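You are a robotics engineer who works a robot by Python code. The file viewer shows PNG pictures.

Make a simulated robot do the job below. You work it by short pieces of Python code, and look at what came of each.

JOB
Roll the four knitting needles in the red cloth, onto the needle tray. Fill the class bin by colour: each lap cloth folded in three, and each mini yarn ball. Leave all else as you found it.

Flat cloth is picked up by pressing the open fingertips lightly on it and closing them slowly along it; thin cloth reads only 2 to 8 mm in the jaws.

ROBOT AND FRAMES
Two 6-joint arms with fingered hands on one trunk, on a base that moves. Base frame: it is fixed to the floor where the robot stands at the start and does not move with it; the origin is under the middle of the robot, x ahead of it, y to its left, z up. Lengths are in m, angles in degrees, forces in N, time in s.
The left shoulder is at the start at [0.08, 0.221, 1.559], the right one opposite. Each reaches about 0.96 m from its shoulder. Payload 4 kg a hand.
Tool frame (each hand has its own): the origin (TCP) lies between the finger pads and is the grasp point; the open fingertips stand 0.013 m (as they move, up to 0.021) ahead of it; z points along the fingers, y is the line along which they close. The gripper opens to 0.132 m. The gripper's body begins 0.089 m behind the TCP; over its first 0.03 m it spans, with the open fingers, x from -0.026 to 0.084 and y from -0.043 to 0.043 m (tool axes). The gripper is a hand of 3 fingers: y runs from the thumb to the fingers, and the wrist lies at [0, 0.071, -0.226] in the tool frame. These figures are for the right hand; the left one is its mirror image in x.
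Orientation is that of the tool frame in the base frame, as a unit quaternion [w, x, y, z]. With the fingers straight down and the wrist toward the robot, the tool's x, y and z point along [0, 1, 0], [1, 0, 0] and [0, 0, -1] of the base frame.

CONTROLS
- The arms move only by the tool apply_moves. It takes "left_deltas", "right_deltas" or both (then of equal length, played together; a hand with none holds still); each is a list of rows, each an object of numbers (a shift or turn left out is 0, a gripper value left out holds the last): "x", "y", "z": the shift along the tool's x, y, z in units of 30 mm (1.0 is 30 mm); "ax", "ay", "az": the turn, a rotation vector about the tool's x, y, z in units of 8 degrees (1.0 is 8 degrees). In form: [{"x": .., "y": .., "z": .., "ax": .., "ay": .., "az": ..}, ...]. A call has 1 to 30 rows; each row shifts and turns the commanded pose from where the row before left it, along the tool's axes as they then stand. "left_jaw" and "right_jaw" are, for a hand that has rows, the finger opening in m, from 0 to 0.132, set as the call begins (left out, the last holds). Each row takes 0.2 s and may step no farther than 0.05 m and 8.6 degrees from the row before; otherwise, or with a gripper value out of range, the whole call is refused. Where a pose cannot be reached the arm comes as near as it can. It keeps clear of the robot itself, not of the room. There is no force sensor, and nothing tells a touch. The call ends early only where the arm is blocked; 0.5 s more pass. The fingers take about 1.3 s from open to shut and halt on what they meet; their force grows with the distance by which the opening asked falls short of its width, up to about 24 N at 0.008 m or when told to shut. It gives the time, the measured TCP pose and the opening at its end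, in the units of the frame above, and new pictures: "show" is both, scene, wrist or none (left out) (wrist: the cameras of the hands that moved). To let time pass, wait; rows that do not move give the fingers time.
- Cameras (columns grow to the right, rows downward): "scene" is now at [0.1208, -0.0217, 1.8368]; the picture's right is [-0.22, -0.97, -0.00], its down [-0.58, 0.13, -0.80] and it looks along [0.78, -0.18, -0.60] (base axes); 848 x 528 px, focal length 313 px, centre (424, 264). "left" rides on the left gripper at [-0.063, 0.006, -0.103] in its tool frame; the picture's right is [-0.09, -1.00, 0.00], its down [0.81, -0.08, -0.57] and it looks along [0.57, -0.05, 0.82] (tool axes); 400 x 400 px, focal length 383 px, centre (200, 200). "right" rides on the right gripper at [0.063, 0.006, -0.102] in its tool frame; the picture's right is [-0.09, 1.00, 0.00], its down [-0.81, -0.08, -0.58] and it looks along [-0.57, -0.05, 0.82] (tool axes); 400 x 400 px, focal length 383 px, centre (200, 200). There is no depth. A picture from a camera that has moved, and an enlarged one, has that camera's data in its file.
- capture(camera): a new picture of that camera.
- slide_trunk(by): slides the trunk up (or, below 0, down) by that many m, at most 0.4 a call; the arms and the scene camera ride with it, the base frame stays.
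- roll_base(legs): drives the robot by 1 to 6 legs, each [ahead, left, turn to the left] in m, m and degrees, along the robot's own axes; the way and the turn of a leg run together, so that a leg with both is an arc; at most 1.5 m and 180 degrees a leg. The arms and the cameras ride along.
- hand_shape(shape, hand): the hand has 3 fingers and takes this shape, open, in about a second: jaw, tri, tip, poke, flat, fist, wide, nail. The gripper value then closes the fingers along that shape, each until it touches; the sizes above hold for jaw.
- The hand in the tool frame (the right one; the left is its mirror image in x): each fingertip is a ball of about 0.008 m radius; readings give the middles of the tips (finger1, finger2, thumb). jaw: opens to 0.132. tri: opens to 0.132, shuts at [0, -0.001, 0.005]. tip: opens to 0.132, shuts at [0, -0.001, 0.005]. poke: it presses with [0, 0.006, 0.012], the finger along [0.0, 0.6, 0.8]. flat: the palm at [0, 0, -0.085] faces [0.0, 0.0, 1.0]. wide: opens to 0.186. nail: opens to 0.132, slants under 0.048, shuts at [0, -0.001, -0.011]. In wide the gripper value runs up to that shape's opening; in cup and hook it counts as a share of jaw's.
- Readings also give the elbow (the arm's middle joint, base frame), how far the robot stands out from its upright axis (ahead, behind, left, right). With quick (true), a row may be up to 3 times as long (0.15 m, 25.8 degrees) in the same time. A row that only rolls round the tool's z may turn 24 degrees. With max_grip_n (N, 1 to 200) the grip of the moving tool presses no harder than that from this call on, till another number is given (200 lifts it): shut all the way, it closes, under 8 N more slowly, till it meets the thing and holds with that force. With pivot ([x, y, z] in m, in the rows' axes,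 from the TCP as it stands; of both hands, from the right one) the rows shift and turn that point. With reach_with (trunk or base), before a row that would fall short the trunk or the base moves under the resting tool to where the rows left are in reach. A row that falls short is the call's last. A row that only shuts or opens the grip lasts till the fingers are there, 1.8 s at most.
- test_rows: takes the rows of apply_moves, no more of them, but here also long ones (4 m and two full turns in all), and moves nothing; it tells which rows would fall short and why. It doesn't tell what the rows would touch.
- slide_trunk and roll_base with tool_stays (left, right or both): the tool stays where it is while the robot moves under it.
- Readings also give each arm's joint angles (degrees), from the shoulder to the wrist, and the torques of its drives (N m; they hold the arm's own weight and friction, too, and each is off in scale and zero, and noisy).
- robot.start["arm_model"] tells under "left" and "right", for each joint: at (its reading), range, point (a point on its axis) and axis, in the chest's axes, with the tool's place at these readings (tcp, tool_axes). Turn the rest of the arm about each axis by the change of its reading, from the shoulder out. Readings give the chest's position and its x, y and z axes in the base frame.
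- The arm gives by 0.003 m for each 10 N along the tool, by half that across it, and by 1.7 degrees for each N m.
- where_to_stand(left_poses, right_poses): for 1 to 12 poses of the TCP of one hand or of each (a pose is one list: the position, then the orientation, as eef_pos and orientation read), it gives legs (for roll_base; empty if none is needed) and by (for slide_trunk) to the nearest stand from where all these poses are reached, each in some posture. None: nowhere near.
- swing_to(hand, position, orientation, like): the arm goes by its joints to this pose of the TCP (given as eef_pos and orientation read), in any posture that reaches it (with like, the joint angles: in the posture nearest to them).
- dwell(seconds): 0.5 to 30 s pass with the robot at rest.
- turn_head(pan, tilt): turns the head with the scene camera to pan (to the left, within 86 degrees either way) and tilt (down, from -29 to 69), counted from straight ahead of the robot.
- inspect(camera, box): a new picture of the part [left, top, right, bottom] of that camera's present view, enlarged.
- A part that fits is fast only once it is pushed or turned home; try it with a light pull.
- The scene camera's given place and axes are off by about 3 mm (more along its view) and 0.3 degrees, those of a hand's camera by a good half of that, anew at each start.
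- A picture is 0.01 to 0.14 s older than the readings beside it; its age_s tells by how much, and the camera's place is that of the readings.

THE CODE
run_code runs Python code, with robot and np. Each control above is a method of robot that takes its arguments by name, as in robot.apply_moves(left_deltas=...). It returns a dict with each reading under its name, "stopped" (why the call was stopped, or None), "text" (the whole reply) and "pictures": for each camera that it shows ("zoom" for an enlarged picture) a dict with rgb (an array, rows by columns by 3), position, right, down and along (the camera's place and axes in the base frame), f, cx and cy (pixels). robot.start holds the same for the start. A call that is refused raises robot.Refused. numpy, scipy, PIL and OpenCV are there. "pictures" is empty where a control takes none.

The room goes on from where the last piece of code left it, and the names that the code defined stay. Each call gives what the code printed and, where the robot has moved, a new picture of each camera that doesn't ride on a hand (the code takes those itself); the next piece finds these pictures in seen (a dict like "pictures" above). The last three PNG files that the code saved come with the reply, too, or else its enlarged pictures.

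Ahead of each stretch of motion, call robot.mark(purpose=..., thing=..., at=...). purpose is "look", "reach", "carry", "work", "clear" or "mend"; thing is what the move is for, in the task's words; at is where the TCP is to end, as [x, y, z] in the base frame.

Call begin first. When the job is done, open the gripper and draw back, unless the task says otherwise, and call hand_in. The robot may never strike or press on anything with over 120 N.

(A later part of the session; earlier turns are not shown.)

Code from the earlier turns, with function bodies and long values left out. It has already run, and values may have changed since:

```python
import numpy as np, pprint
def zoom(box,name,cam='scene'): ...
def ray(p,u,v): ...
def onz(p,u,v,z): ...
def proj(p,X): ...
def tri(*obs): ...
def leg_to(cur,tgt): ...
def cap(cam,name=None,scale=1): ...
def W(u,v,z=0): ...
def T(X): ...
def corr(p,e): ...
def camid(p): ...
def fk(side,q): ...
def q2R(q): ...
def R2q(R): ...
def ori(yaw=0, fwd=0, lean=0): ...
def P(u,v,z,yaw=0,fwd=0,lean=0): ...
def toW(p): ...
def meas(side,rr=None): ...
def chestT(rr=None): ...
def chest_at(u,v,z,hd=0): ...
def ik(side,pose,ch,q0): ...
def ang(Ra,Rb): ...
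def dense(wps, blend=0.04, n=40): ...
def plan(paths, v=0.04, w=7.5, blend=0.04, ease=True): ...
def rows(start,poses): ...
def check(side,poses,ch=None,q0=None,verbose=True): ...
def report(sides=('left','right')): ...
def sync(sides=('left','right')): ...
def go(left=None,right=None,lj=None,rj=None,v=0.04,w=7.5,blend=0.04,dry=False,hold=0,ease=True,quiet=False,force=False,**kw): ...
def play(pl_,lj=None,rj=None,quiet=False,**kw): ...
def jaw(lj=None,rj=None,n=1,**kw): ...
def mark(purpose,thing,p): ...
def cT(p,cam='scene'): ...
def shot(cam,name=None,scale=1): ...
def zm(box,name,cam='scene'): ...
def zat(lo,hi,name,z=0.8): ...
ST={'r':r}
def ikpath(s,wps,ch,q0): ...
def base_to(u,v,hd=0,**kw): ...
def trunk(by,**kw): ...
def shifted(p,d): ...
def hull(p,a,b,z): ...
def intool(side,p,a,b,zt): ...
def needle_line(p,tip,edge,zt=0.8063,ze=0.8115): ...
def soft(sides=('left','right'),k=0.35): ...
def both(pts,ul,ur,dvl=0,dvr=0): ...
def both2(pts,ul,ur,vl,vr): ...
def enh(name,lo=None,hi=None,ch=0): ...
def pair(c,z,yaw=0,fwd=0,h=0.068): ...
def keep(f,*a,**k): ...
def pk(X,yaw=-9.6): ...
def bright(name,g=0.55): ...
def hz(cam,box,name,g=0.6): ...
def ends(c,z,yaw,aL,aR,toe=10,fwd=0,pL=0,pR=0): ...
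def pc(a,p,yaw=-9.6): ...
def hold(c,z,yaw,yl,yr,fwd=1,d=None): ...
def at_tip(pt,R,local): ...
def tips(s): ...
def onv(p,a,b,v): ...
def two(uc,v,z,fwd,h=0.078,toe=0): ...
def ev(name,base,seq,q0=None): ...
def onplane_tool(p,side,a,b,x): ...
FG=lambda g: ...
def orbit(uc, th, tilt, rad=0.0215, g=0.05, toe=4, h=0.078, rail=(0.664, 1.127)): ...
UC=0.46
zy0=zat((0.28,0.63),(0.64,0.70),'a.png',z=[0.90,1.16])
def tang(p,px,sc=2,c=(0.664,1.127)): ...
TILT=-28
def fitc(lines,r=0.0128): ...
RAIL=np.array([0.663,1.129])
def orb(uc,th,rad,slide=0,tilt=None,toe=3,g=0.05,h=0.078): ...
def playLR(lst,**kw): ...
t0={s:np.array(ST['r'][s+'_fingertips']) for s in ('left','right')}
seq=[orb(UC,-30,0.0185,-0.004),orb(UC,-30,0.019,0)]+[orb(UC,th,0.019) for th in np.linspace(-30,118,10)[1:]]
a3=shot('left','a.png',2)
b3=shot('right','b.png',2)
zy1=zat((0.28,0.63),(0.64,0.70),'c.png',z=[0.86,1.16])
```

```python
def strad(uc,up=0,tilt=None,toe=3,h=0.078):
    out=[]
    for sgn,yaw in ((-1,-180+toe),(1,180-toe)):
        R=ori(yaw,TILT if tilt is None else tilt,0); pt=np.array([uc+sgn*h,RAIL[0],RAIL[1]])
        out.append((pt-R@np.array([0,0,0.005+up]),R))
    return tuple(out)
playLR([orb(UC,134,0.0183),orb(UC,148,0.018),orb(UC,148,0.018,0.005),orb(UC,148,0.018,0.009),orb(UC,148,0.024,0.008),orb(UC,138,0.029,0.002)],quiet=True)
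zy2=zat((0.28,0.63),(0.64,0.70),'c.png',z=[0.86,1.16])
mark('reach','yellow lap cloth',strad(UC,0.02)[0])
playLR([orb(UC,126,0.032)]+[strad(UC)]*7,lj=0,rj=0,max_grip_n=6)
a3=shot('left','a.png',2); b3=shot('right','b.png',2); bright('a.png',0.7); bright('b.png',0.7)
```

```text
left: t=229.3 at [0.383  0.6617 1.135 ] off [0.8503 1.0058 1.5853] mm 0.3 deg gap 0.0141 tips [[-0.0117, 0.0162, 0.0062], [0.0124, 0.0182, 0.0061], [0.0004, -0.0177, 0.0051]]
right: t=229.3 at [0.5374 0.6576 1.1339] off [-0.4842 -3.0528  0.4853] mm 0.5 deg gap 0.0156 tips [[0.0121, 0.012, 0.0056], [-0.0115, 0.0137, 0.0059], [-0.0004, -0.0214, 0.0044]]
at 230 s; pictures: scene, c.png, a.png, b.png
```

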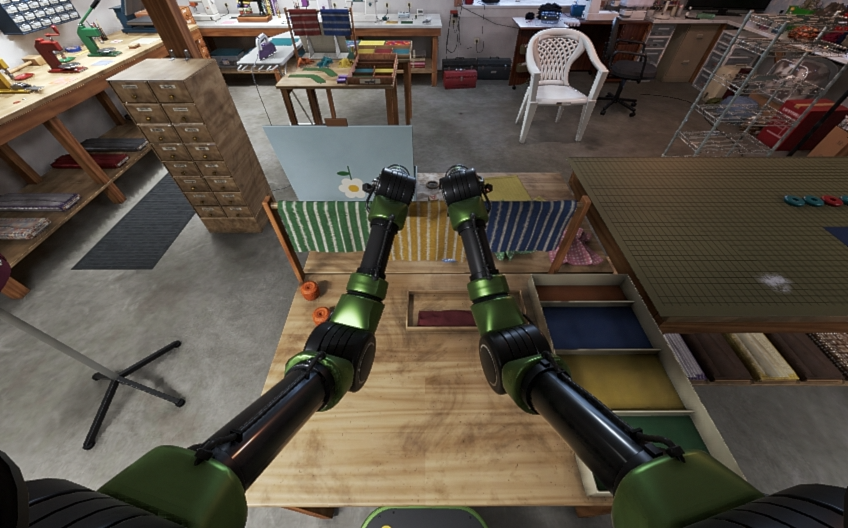

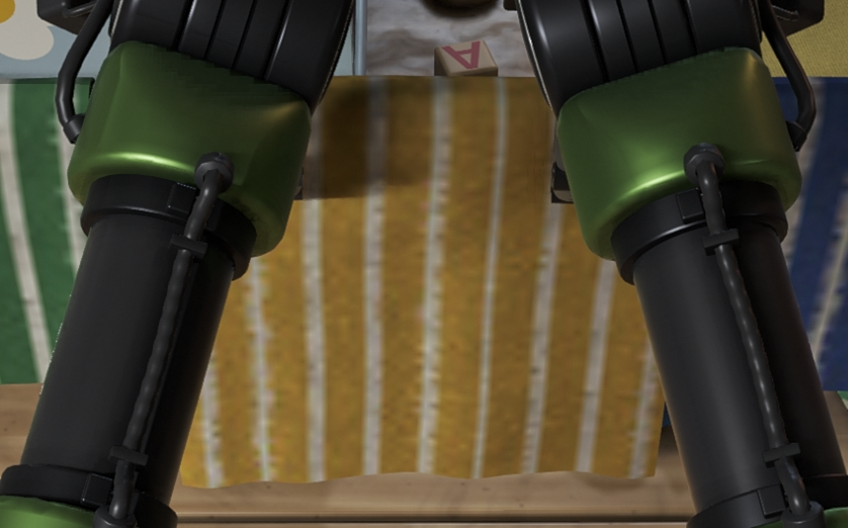

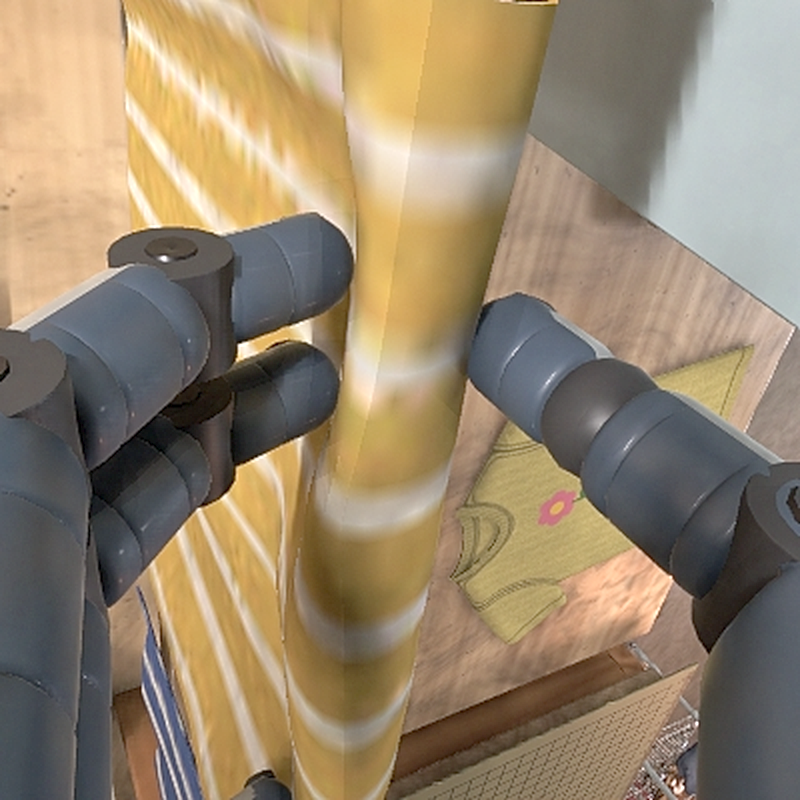

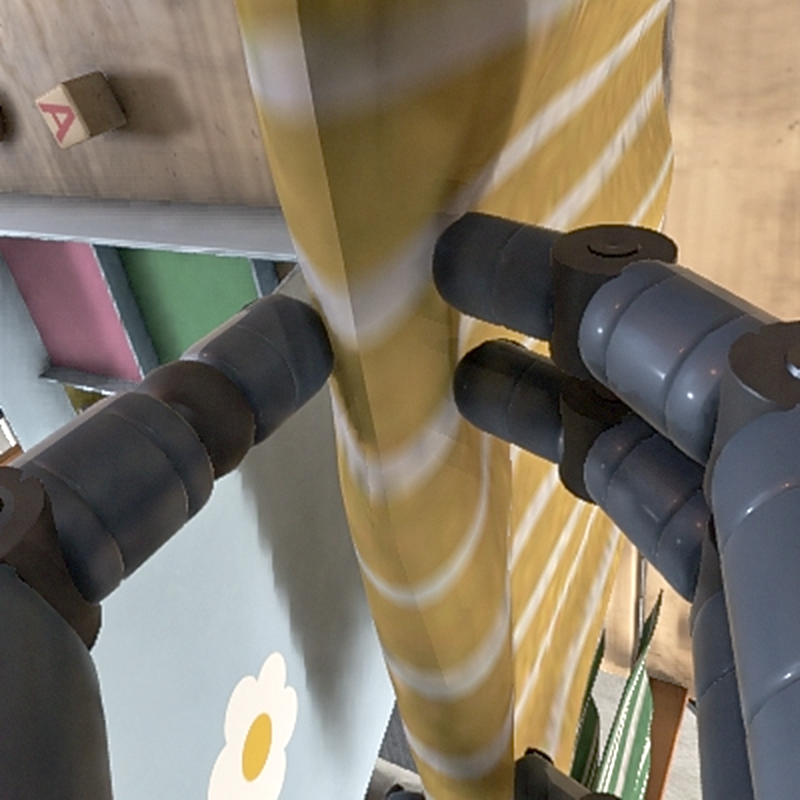

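```python
zy3=zat((0.28,0.63),(0.64,0.70),'c.png',z=[0.86,1.16])
for vv in (0.645,0.655): print(vv,[onv(zy2,a,b,vv).round(3) for a,b in [(183,483),(320,485),(420,472),(520,478),(653,476)]])
ups=[0.003,0.006,0.009,0.0115,0.0135,0.015,0.0165,0.018,0.0195,0.021,0.023]
playLR([strad(UC,x) for x in ups])
a3=shot('left','a.png',2); b3=shot('right','b.png',2); bright('a.png',0.7); bright('b.png',0.7)
```

```text
0.645 [array([0.326, 0.645, 0.881]), array([0.403, 0.645, 0.88 ]), array([0.459, 0.645, 0.891]), array([0.515, 0.645, 0.886]), array([0.589, 0.645, 0.888])]
0.655 [array([0.324, 0.655, 0.87 ]), array([0.402, 0.655, 0.869]), array([0.459, 0.655, 0.88 ]), array([0.516, 0.655, 0.875]), array([0.591, 0.655, 0.877])]
left: t=233.7 at [0.3821 0.6514 1.1537] off [-0.5814  1.5132 -0.0225] mm 0.3 deg gap 0.0039 tips [[-0.0118, 0.0084, 0.0047], [0.0115, 0.009, 0.0043], [-0.0002, -0.0073, 0.0018]]
right: t=233.7 at [0.5384 0.648  1.1545] off [ 1.1175 -1.8914  0.7775] mm 0.3 deg gap 0.0052 tips [[0.0109, 0.0037, 0.0044], [-0.0108, 0.0052, 0.0039], [-0.0005, -0.0118, 0.0028]]
at 234 s; pictures: scene, c.png, a.png, b.png
```

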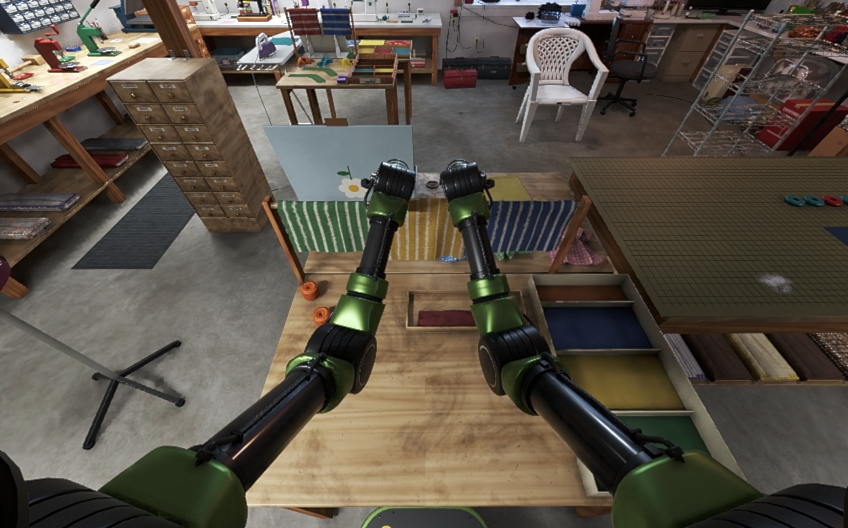

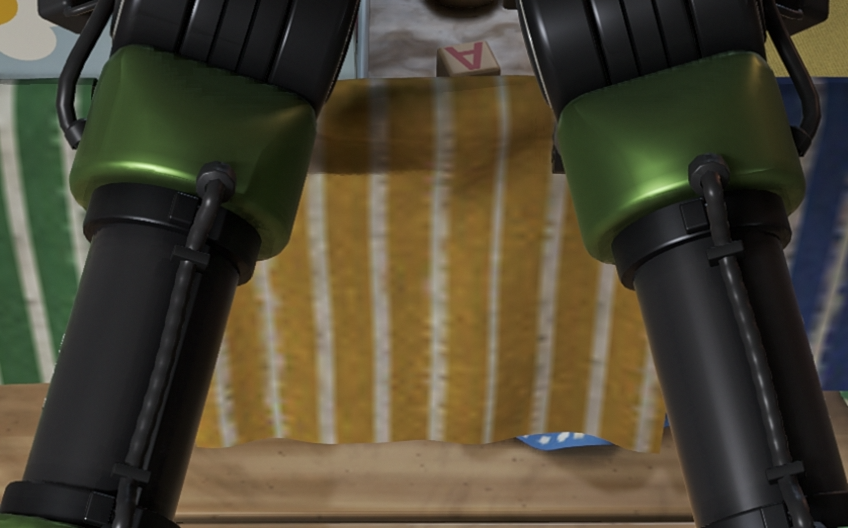

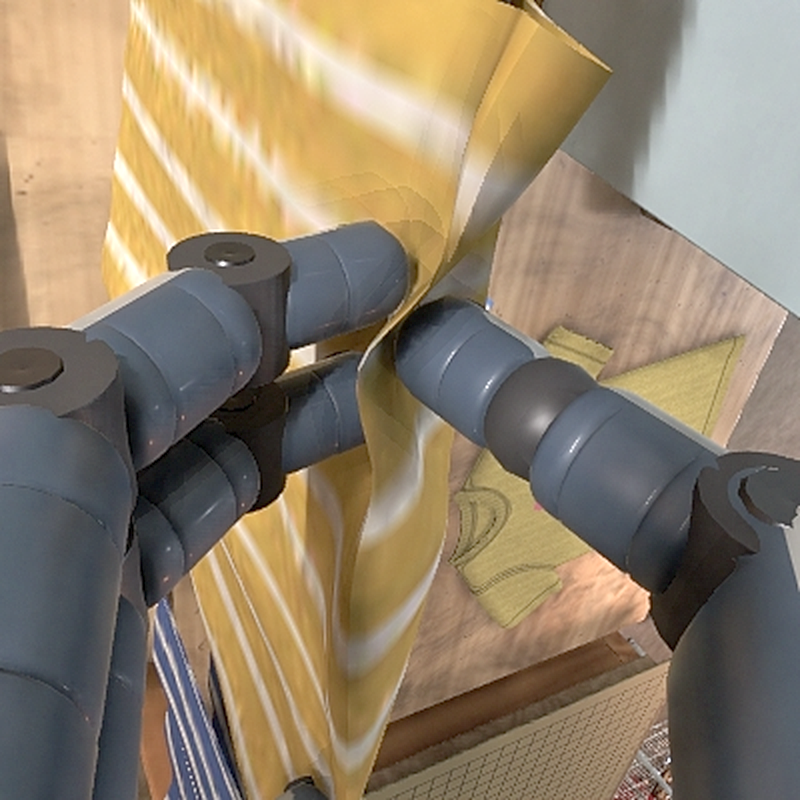

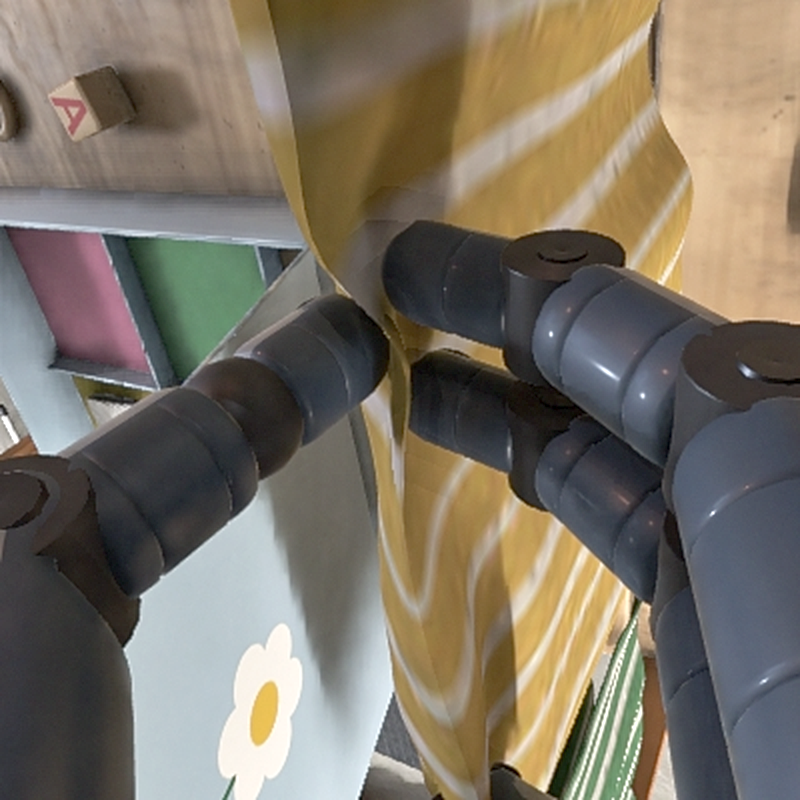

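```python
mark('carry','yellow lap cloth',(np.array([0.91,0.335,0.83]),))
A=two(UC,0.632,1.19,-26,toe=3); B=two(UC,0.53,1.19,-18,toe=4); C=two(UC,0.42,1.155,-10,toe=4)
go(left=[A[0],B[0],C[0]],right=[A[1],B[1],C[1]],v=[0.015,0.025,0.03],blend=0.03)
a3=shot('left','a.png',2); b3=shot('right','b.png',2); bright('a.png',0.7); bright('b.png',0.7)
zy4=zat((0.28,0.38),(0.64,0.46),'c.png',z=[0.86,1.18])
```

```text
left: n=12 margin 6 at [ -19.   32.    0.  111.  -19.  -92. -166.] err 0.0001 jump 5 end [ -20.   28.    0.  116.  -19.  -97. -166.]
  right: n=12 margin 5 at [ -19.   32.    0.  111.  -18.  -92. -167.] err 0.0001 jump 5 end [ -20.   28.    0.  117.  -18.  -97. -167.]
left: t=237.1 at [0.3815 0.4202 1.1526] off [-0.4701  0.2317 -2.4   ] mm 0.2 deg gap 0.0033 tips [[-0.0113, 0.0063, 0.0053], [0.0115, 0.009, 0.0043], [-0.0002, -0.0073, 0.0018]]
right: t=237.1 at [0.5401 0.4186 1.155 ] off [ 2.113  -1.3558  0.    ] mm 0.4 deg gap 0.0036 tips [[0.0118, 0.0041, 0.0055], [-0.0124, 0.0045, 0.0042], [-0.0005, -0.0118, 0.0028]]
at 239 s; pictures: scene, a.png, b.png, c.png
```

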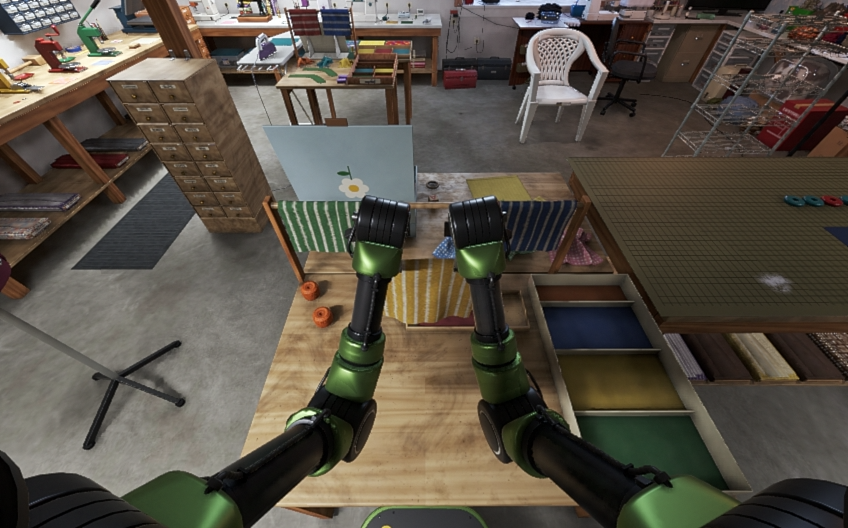

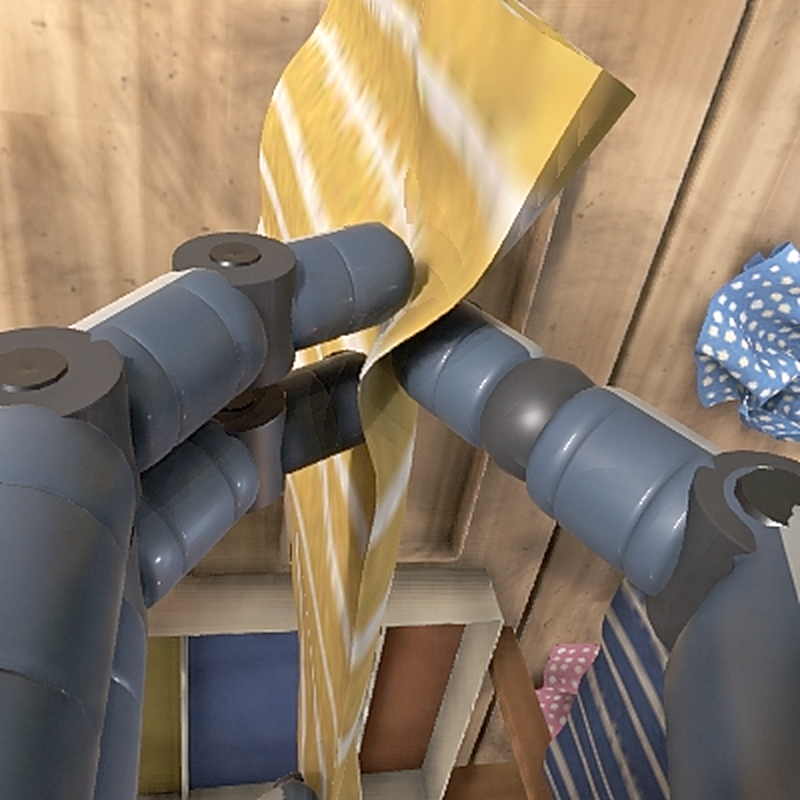

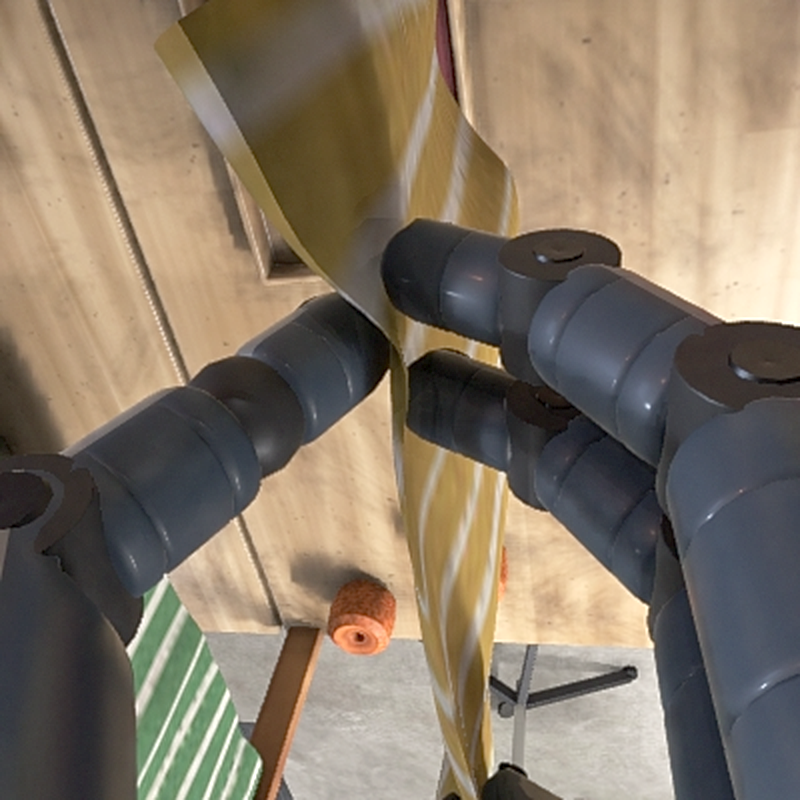

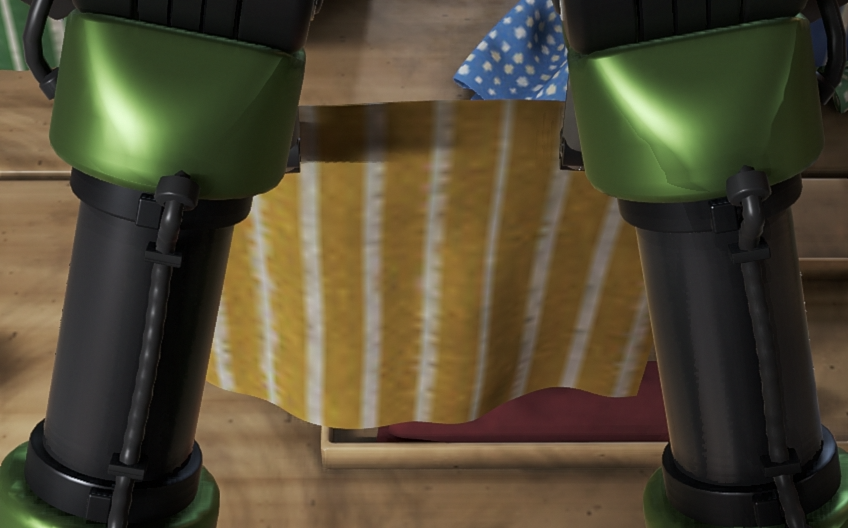

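```python
zy4=zat((0.28,0.38),(0.64,0.46),'c.png',z=[0.86,1.18])
a3=shot('left','a.png',2); b3=shot('right','b.png',2); bright('a.png',0.7); bright('b.png',0.7)
for nm,pz,p,ph in [('s2',(271,402),a3,(318,30)),('s3',(315,424),a3,(275,90)),('s4',(368,428),a3,(261,150)),('s8',(571,387),b3,(437,62)),('s7',(520,397),b3,(463,120)),('s6',(477,417),b3,(503,165))]:
    print(nm,tri((zy4,*pz),(p,ph[0]/2,ph[1]/2)))
print('top',onv(zy4,430,100,0.42), tips('left'),tips('right'))
```

```text
s2 (array([0.3748, 0.4275, 0.907 ]), [0.0025, 0.0025])
s3 (array([0.4005, 0.4116, 0.909 ]), [0.0021, 0.0021])
s4 (array([0.4287, 0.4083, 0.9081]), [0.0, 0.0])
s8 (array([0.5396, 0.4424, 0.9061]), [0.0076, 0.0076])
s7 (array([0.5118, 0.4353, 0.9045]), [0.0054, 0.0054])
s6 (array([0.4881, 0.4203, 0.9048]), [0.0034, 0.0034])
top [0.4613 0.42   1.1661] [[0.3706 0.4142 1.1463]
 [0.3935 0.4129 1.1468]
 [0.3808 0.4277 1.1521]] [[0.5517 0.4148 1.1489]
 [0.5275 0.4158 1.15  ]
 [0.5404 0.4308 1.1543]]
at 240 s; pictures: c.png, a.png, b.png
```

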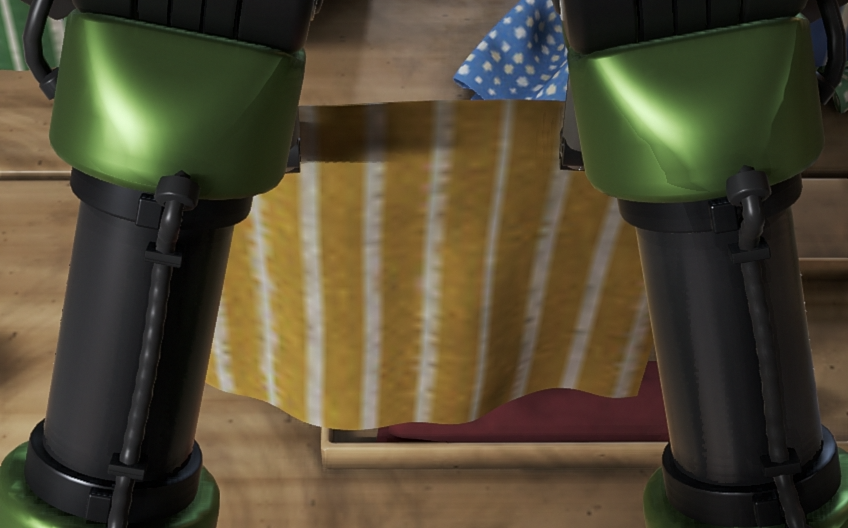

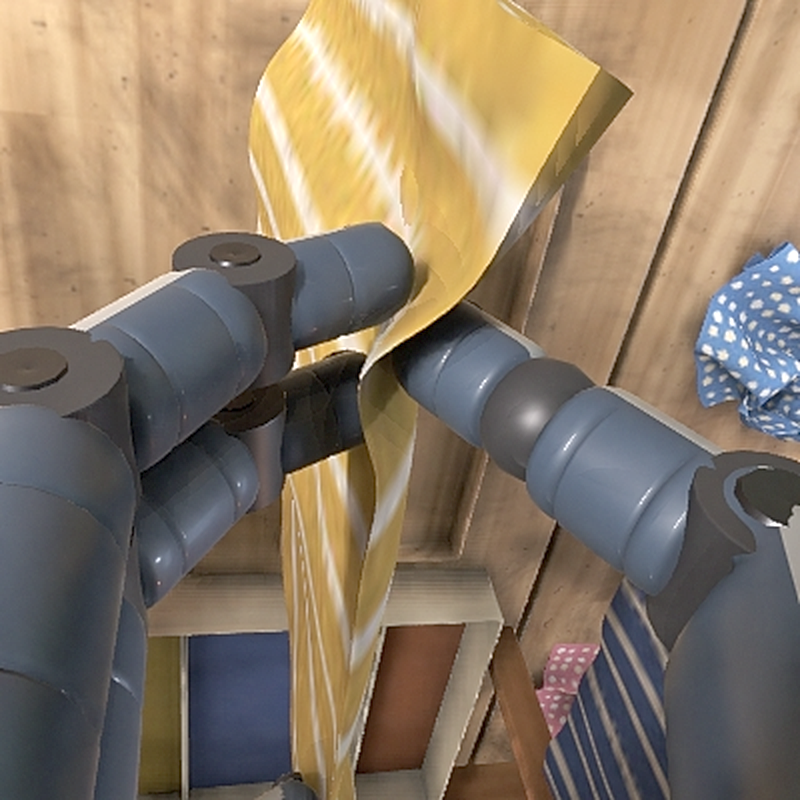

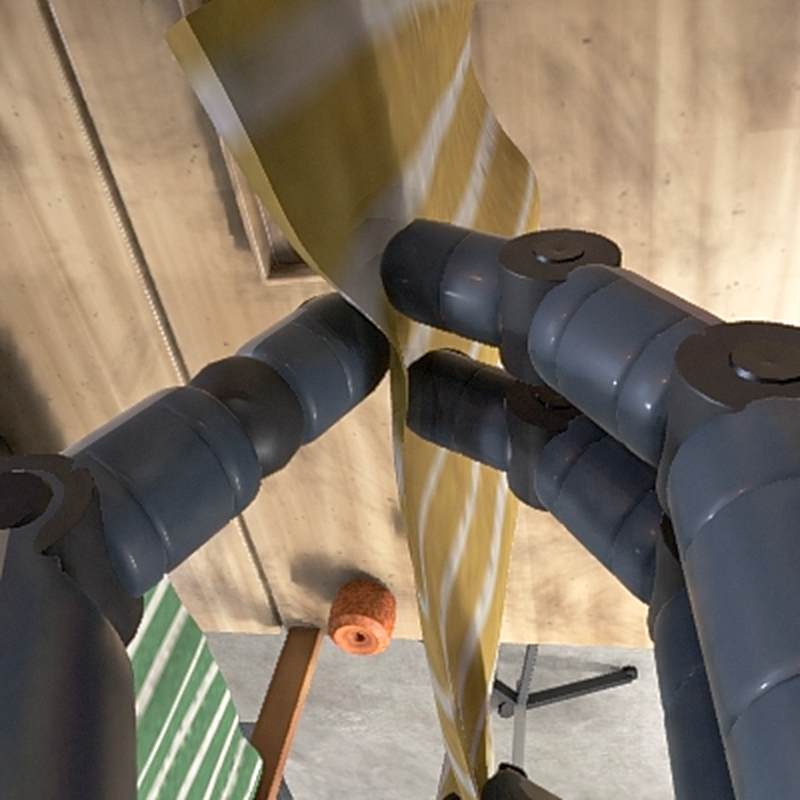

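```python
UB=0.988; VC=0.285
seq=[two(UB,0.349,1.15,-10,toe=4),two(UB,0.349,1.05,-10,toe=4),two(UB,0.215,0.92,-10,toe=4),two(UB,0.325,0.826,-15,toe=4),two(UB,0.35,0.84,-15,toe=4)]
for k,s in enumerate(('left','right')):
    q=np.array(ST['r'][s+'_joint angles'])
    for p in seq:
        q,e,m=ik(s,p[k],chest_at(0.983,-0.25,1.42),q); print(s,round(e,4),round(m),q.round())
base_to(0.983,-0.25,0)
report()
zb=zat((0.80,0.0),(1.18,0.66),'c.png',z=[0.80,0.87])
```

```text
left 0.0001 6 [ -21.   27.    0.  116.  -19.  -96. -166.]
left 0.0002 11 [ -21.   17.    0.  111.  -19.  -82. -161.]
left 0.0001 26 [ -30.   -8.    0.  119.  -27.  -69. -146.]
left 0.0 32 [ -23.    3.    0.   90.  -32.  -46. -140.]
left 0.0 29 [ -22.    6.    0.   88.  -30.  -46. -143.]
right 0.0001 6 [ -19.   27.    0.  117.  -18.  -96. -166.]
right 0.0002 10 [ -19.   17.    0.  112.  -18.  -82. -162.]
right 0.0001 24 [ -28.   -9.    0.  120.  -26.  -68. -148.]
right 0.0 30 [ -22.    2.    0.   90.  -30.  -45. -142.]
right 0.0 27 [ -20.    6.    0.   89.  -28.  -46. -145.]
base None [ 0.9911 -0.2475  0.    ] 0.20000000000000284 [0.651, 0.29, 0.312, 0.314]
left: t=243.2 at [0.9112 0.354  1.1537] off [0. 0. 0.] mm 0.0 deg gap 0.0033 tips [[-0.0113, 0.0063, 0.0053], [0.0115, 0.009, 0.0043], [-0.0002, -0.0073, 0.0018]]
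right: t=243.2 at [1.0678 0.3508 1.1546] off [0. 0. 0.] mm 0.0 deg gap 0.0033 tips [[0.0118, 0.0041, 0.0055], [-0.0121, 0.0055, 0.0042], [-0.0005, -0.0118, 0.0028]]
at 243 s; pictures: scene, c.png
```

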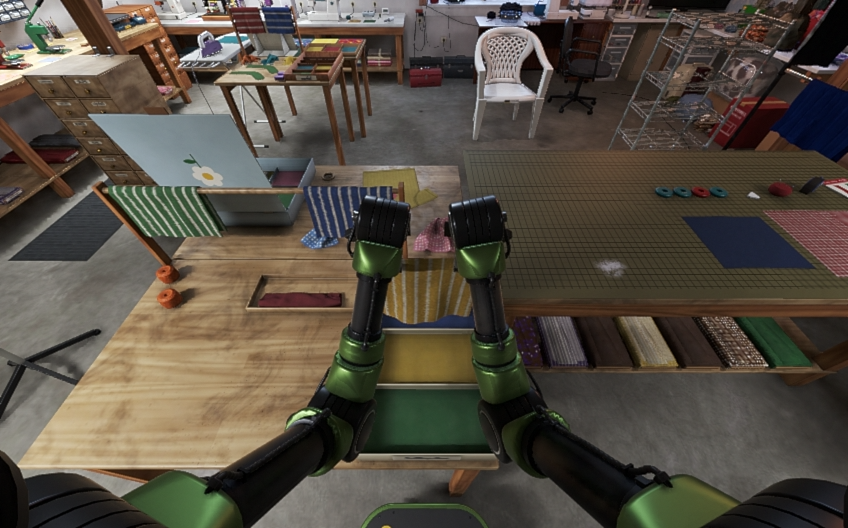

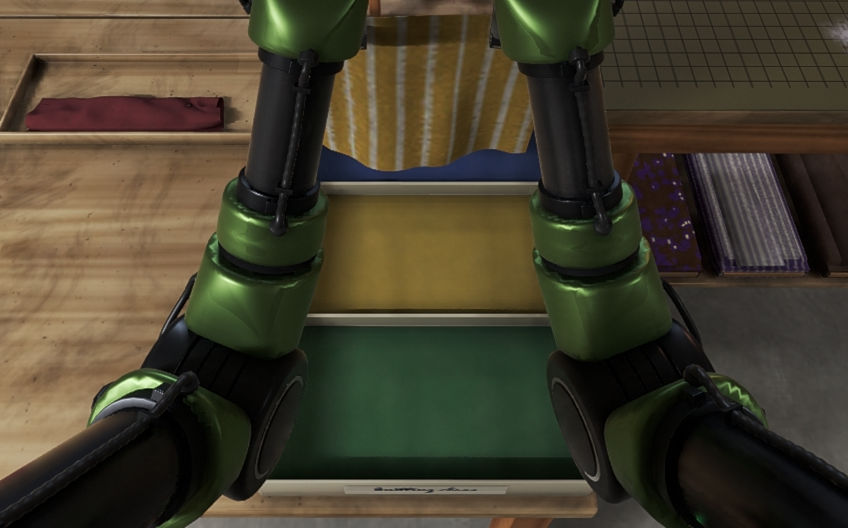

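```python
print('far divider top',onz(zb,430,182,0.8275),'foot',onz(zb,430,195,0.804))
print('near divider top',onz(zb,430,315,0.8275),'foot',onz(zb,430,326,0.804))
print('near wall top',onz(zb,430,481,0.863))
a3=shot('left','a.png',2); b3=shot('right','b.png',2); bright('a.png',0.7); bright('b.png',0.7)
zy4=zat((0.82,0.30),(1.16,0.40),'c.png',z=[0.80,1.18])
```

```text
far divider top [0.9961 0.3731 0.8275] foot [0.9964 0.3675 0.804 ]
near divider top [0.9956 0.1997 0.8275] foot [0.9958 0.196  0.804 ]
near wall top [0.9946 0.0273 0.863 ]
at 244 s; pictures: a.png, b.png, c.png
```

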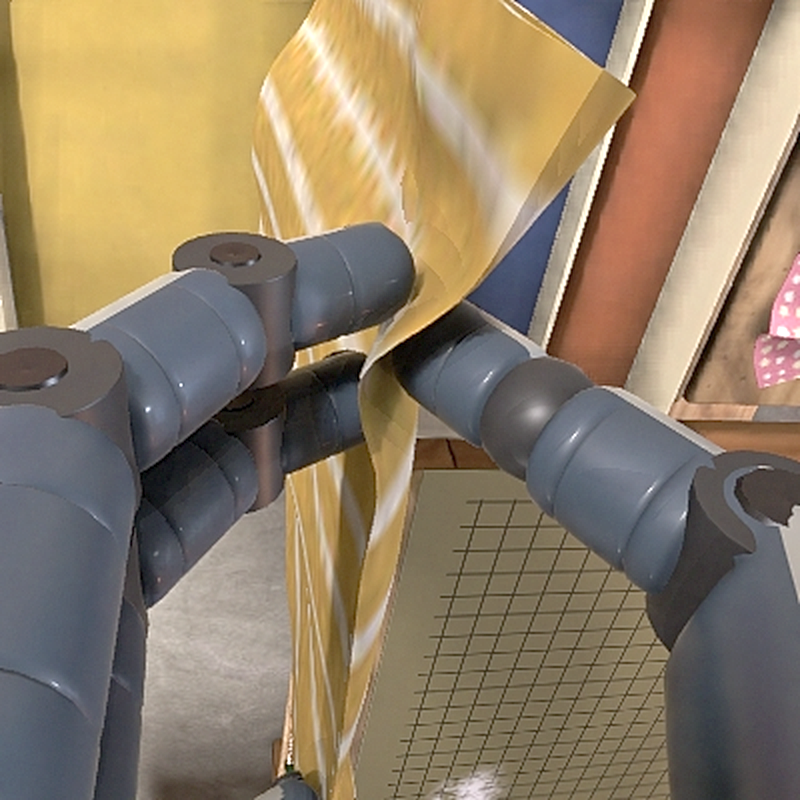

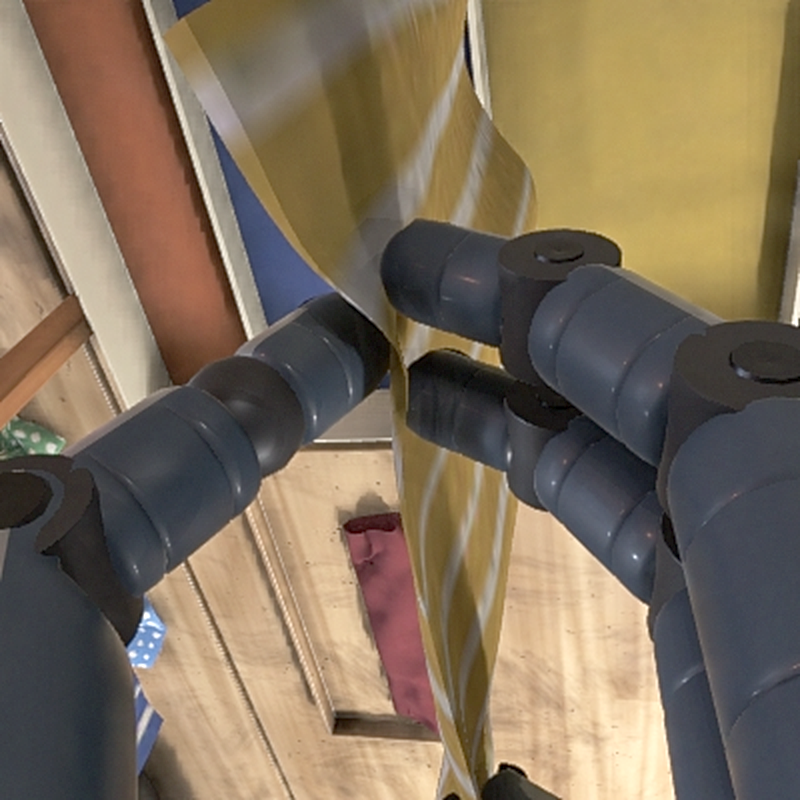

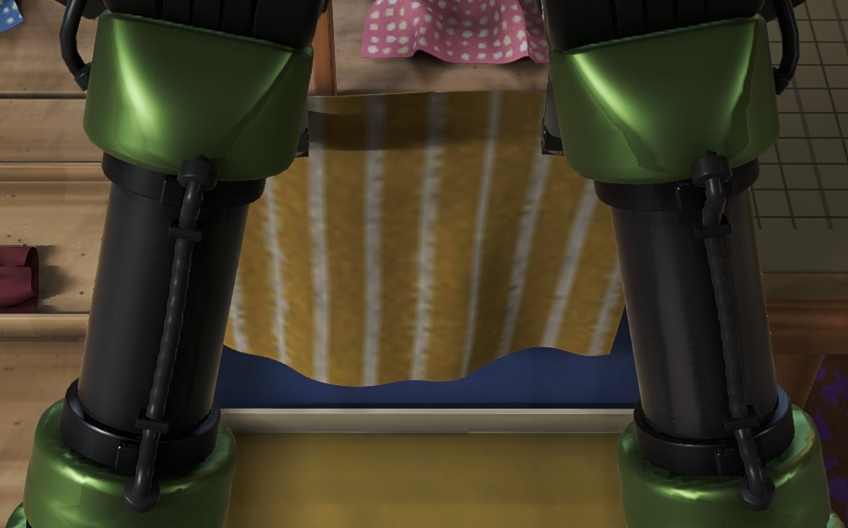

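```python
soft()
UB=0.989
w1=two(UB,0.338,1.085,-10,toe=4,h=0.079); w2=two(UB,0.330,1.050,-9,toe=4,h=0.079); w3=two(UB,0.210,0.934,-2,toe=4,h=0.079)
w4=two(UB,0.325,0.832,15,toe=4,h=0.079); w5=two(UB,0.345,0.86,12,toe=4,h=0.079)
go(left=[w1[0],w2[0],w3[0],w4[0],w5[0]],right=[w1[1],w2[1],w3[1],w4[1],w5[1]],v=0.02,blend=0.0,dry=True)
mark('work','yellow lap cloth',w4[0])
go(left=[w1[0],w2[0],w3[0]],right=[w1[1],w2[1],w3[1]],v=[0.03,0.02,0.022],blend=0.01)
a3=shot('left','a.png',2); b3=shot('right','b.png',2); bright('a.png',0.7); bright('b.png',0.7)
zy5=zat((0.82,0.16),(1.16,0.42),'c.png',z=[0.80,0.93])
```

```text
left: n=25 margin 6 at [ -20.   27.    0.  116.  -19.  -96. -166.] err 0.0001 jump 7 end [ -17.   21.    0.   78.  -10.  -72. -159.]
  right: n=25 margin 5 at [ -20.   27.    0.  117.  -18.  -96. -167.] err 0.0002 jump 7 end [ -16.   21.    0.   78.  -10.  -72. -159.]
  left: n=13 margin 7 at [ -21.   27.    0.  116.  -19.  -95. -165.] err 0.0001 jump 4 end [ -26.   -4.    0.  120.  -20.  -79. -152.]
  right: n=13 margin 6 at [ -20.   26.    0.  117.  -18.  -96. -166.] err 0.0001 jump 4 end [ -26.   -4.    0.  120.  -20.  -79. -153.]
left: t=247.4 at [0.909  0.209  0.9345] off [-0.9716 -0.9888  0.5   ] mm 0.2 deg gap 0.0033 tips [[-0.0113, 0.0063, 0.0053], [0.0115, 0.009, 0.0043], [-0.0002, -0.0073, 0.0018]]
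right: t=247.4 at [1.069  0.2102 0.935 ] off [0.9863 0.1659 1.    ] mm 0.3 deg gap 0.0033 tips [[0.0118, 0.0041, 0.0055], [-0.0121, 0.0055, 0.0042], [-0.0005, -0.0118, 0.0028]]
at 247 s; pictures: scene, a.png, b.png, c.png
```

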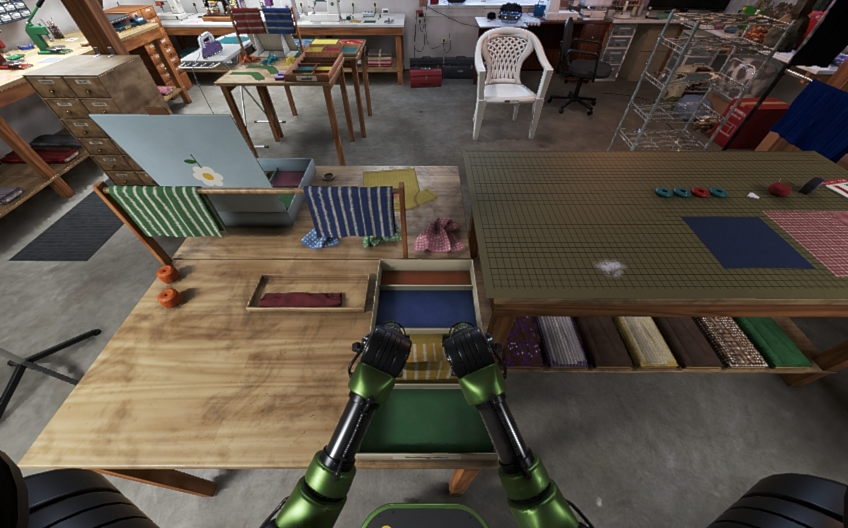

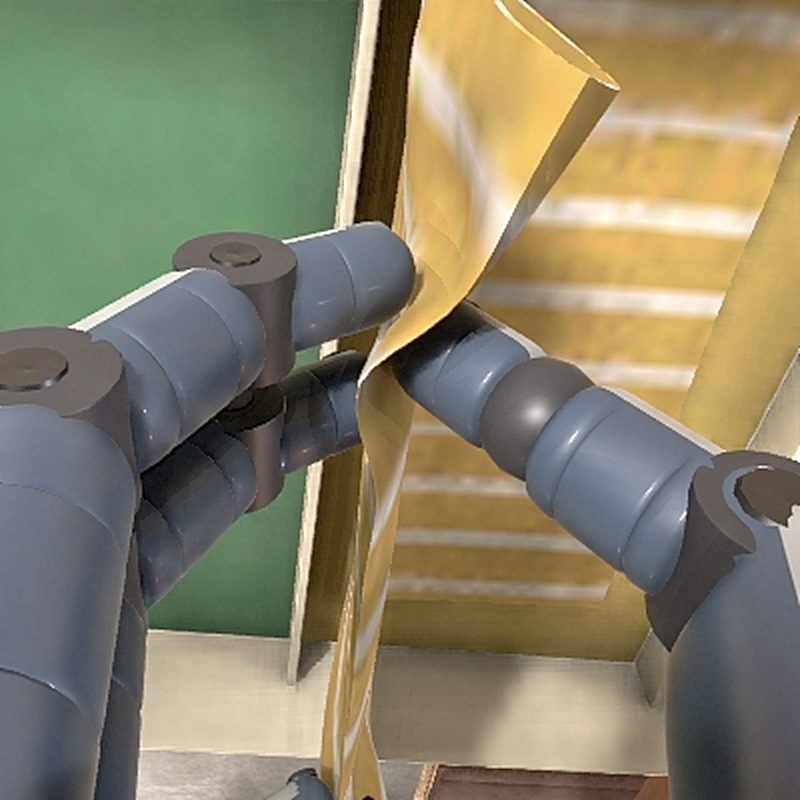

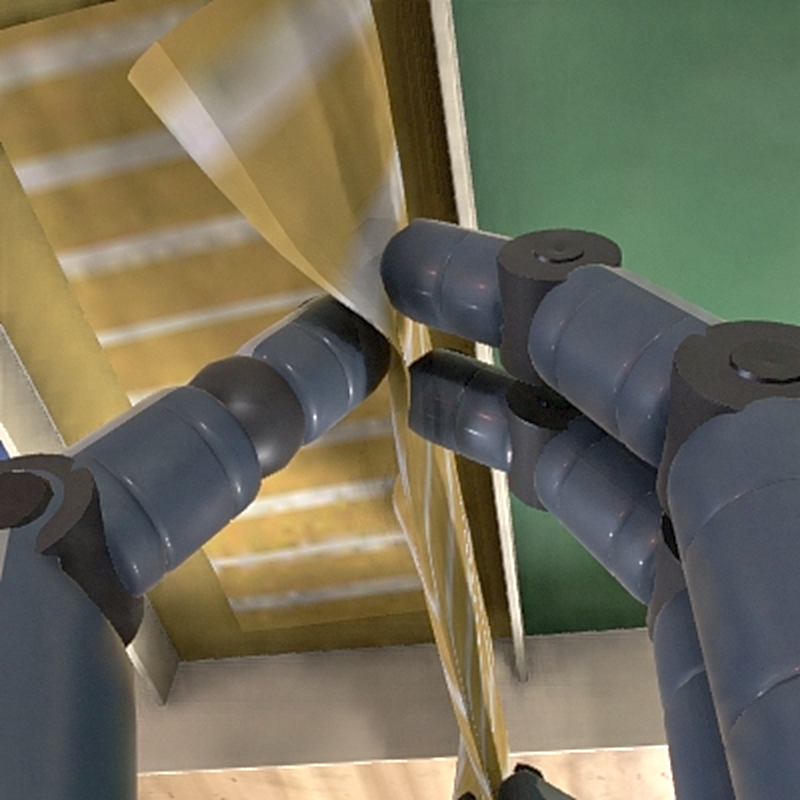

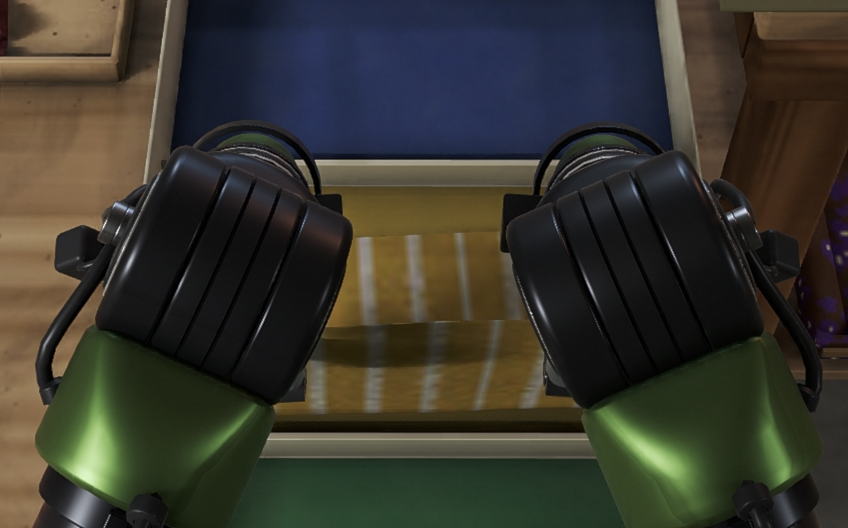

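```python
print([hull(a3,a,b,0.806).round(3) for a,b in [(800,118),(683,420),(606,598),(640,660)]])
print([hull(b3,a,b,0.806).round(3) for a,b in [(0,145),(128,402),(242,630),(180,660),(0,35)]])
print([onz(zy5,a,b,0.806).round(3) for a,b in [(420,234),(420,411)]])
```

```text
[array([0.888, 0.333, 0.806]), array([1.   , 0.34 , 0.806]), array([1.103, 0.342, 0.806]), array([1.145, 0.374, 0.806])]
[array([1.081, 0.337, 0.806]), array([0.984, 0.333, 0.806]), array([0.849, 0.327, 0.806]), array([0.83 , 0.364, 0.806]), array([1.11 , 0.323, 0.806])]
[array([0.987, 0.333, 0.806]), array([0.987, 0.222, 0.806])]
at 247 s; pictures: none, as the robot has not moved
```

```python
w4=two(UB,0.326,0.833,15,toe=4,h=0.079)
go(left=[w4[0]],right=[w4[1]],v=0.02,blend=0.0)
a3=shot('left','a.png',2); b3=shot('right','b.png',2); bright('a.png',0.7); bright('b.png',0.7)
zy6=zat((0.82,0.16),(1.16,0.42),'c.png',z=[0.80,0.93])
```

```text
left: n=9 margin 14 at [ -17.   20.    0.   74.   -9.  -71. -158.] err 0.0000 jump 7 end [ -17.   20.    0.   74.   -9.  -71. -158.]
  right: n=9 margin 13 at [ -16.   20.    0.   75.   -9.  -71. -159.] err 0.0000 jump 7 end [ -16.   20.    0.   75.   -9.  -71. -159.]
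left: t=250.4 at [0.9094 0.3244 0.8325] off [-0.6106 -1.6231 -0.5   ] mm 0.2 deg gap 0.0033 tips [[-0.0113, 0.0063, 0.0053], [0.0115, 0.009, 0.0043], [-0.0002, -0.0073, 0.0018]]
right: t=250.4 at [1.0686 0.3261 0.8334] off [0.6204 0.133  0.4   ] mm 0.3 deg gap 0.0033 tips [[0.0118, 0.0041, 0.0055], [-0.0121, 0.0055, 0.0042], [-0.0005, -0.0118, 0.0028]]
at 250 s; pictures: scene, a.png, b.png, c.png
```

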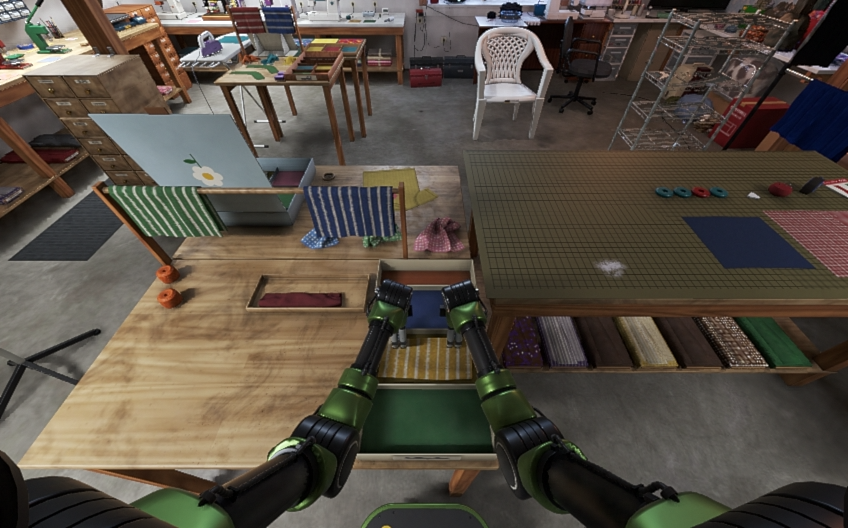

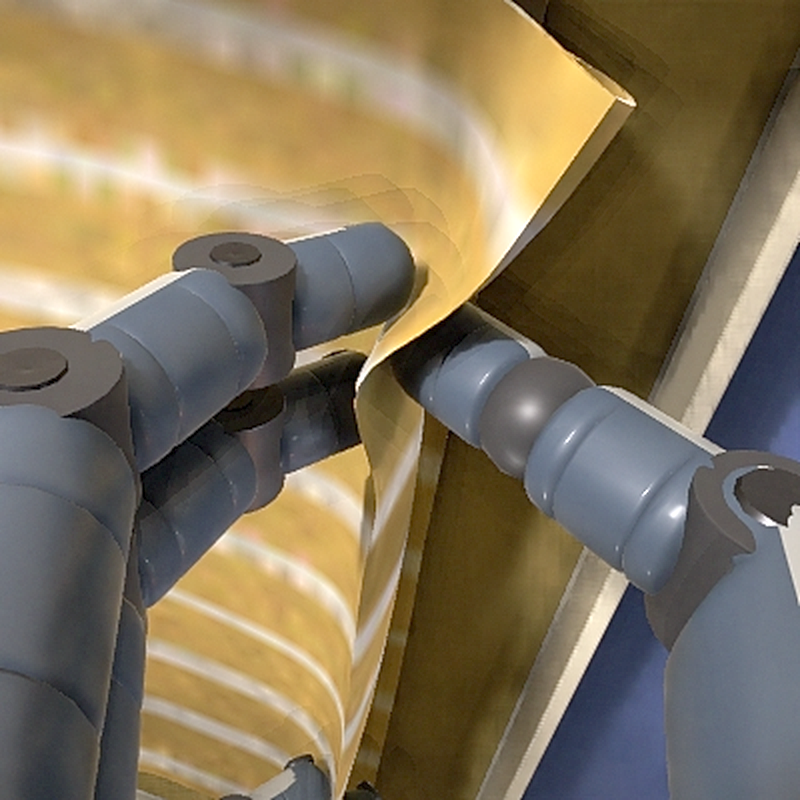

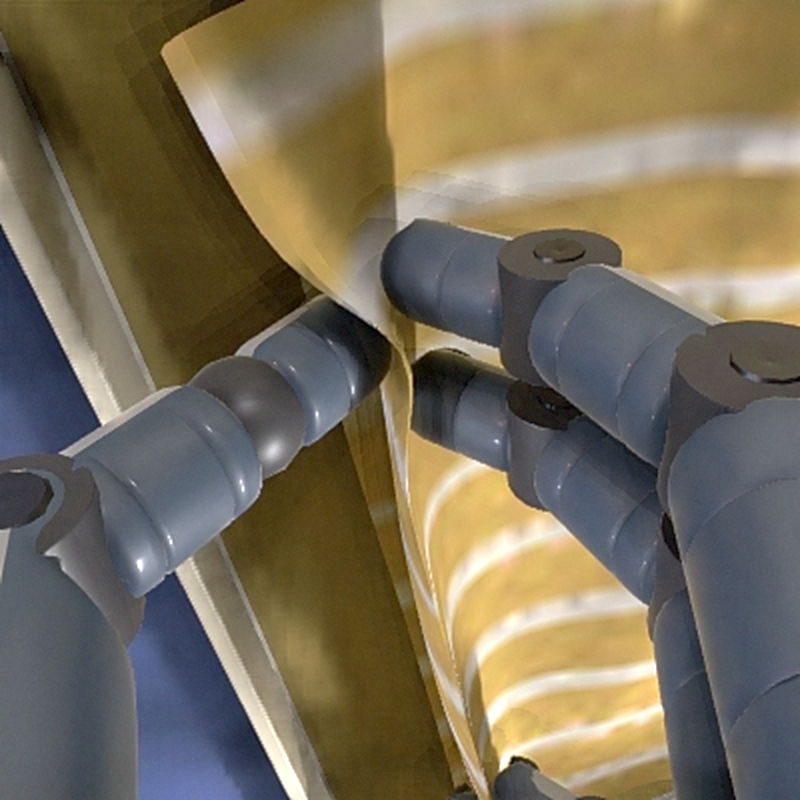

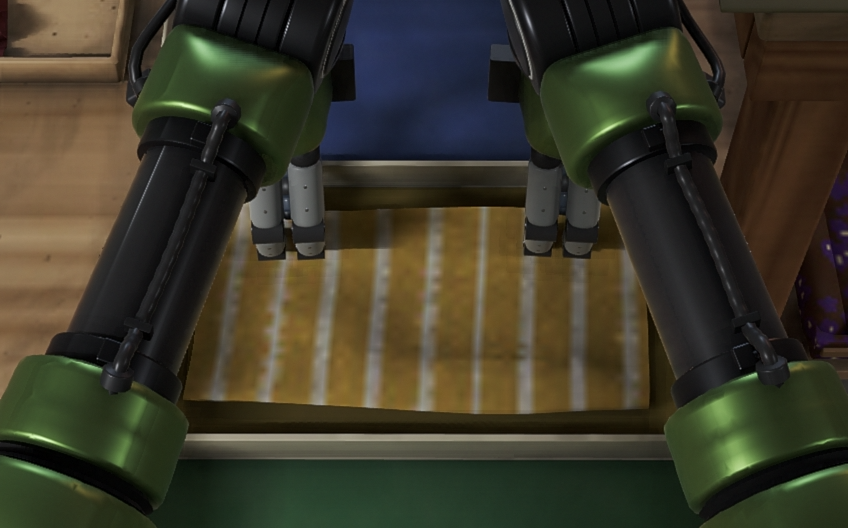

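```python
mark('clear','yellow lap cloth',two(UB,0.34,0.90,8,toe=4)[0])
a_=two(UB,0.330,0.833,15,toe=4,h=0.079); b_=two(UB,0.335,0.836,15,toe=4,h=0.079); c_=two(UB,0.341,0.845,15,toe=4,h=0.079); d_=two(UB,0.345,0.862,13,toe=4,h=0.079); e_=two(UB,0.347,0.885,10,toe=4,h=0.079)
playLR([a_,b_,c_,d_,e_],lj=0.02,rj=0.02)
a3=shot('left','a.png',2); b3=shot('right','b.png',2); bright('a.png',0.7); bright('b.png',0.7)
zy6=zat((0.82,0.16),(1.16,0.42),'c.png',z=[0.80,0.86])
```

```text
left: t=252.6 at [0.9093 0.346  0.8848] off [-0.6548 -1.0275 -0.2   ] mm 0.3 deg gap 0.0196 tips [[-0.012, 0.0182, 0.0048], [0.0122, 0.0187, 0.0052], [0.0007, -0.0187, 0.0038]]
right: t=252.6 at [1.068  0.3472 0.8855] off [0.0012 0.2    0.5   ] mm 0.3 deg gap 0.0202 tips [[0.0112, 0.0176, 0.005], [-0.0119, 0.0173, 0.0055], [-0.0003, -0.0184, 0.0042]]
at 253 s; pictures: scene, a.png, b.png, c.png
```

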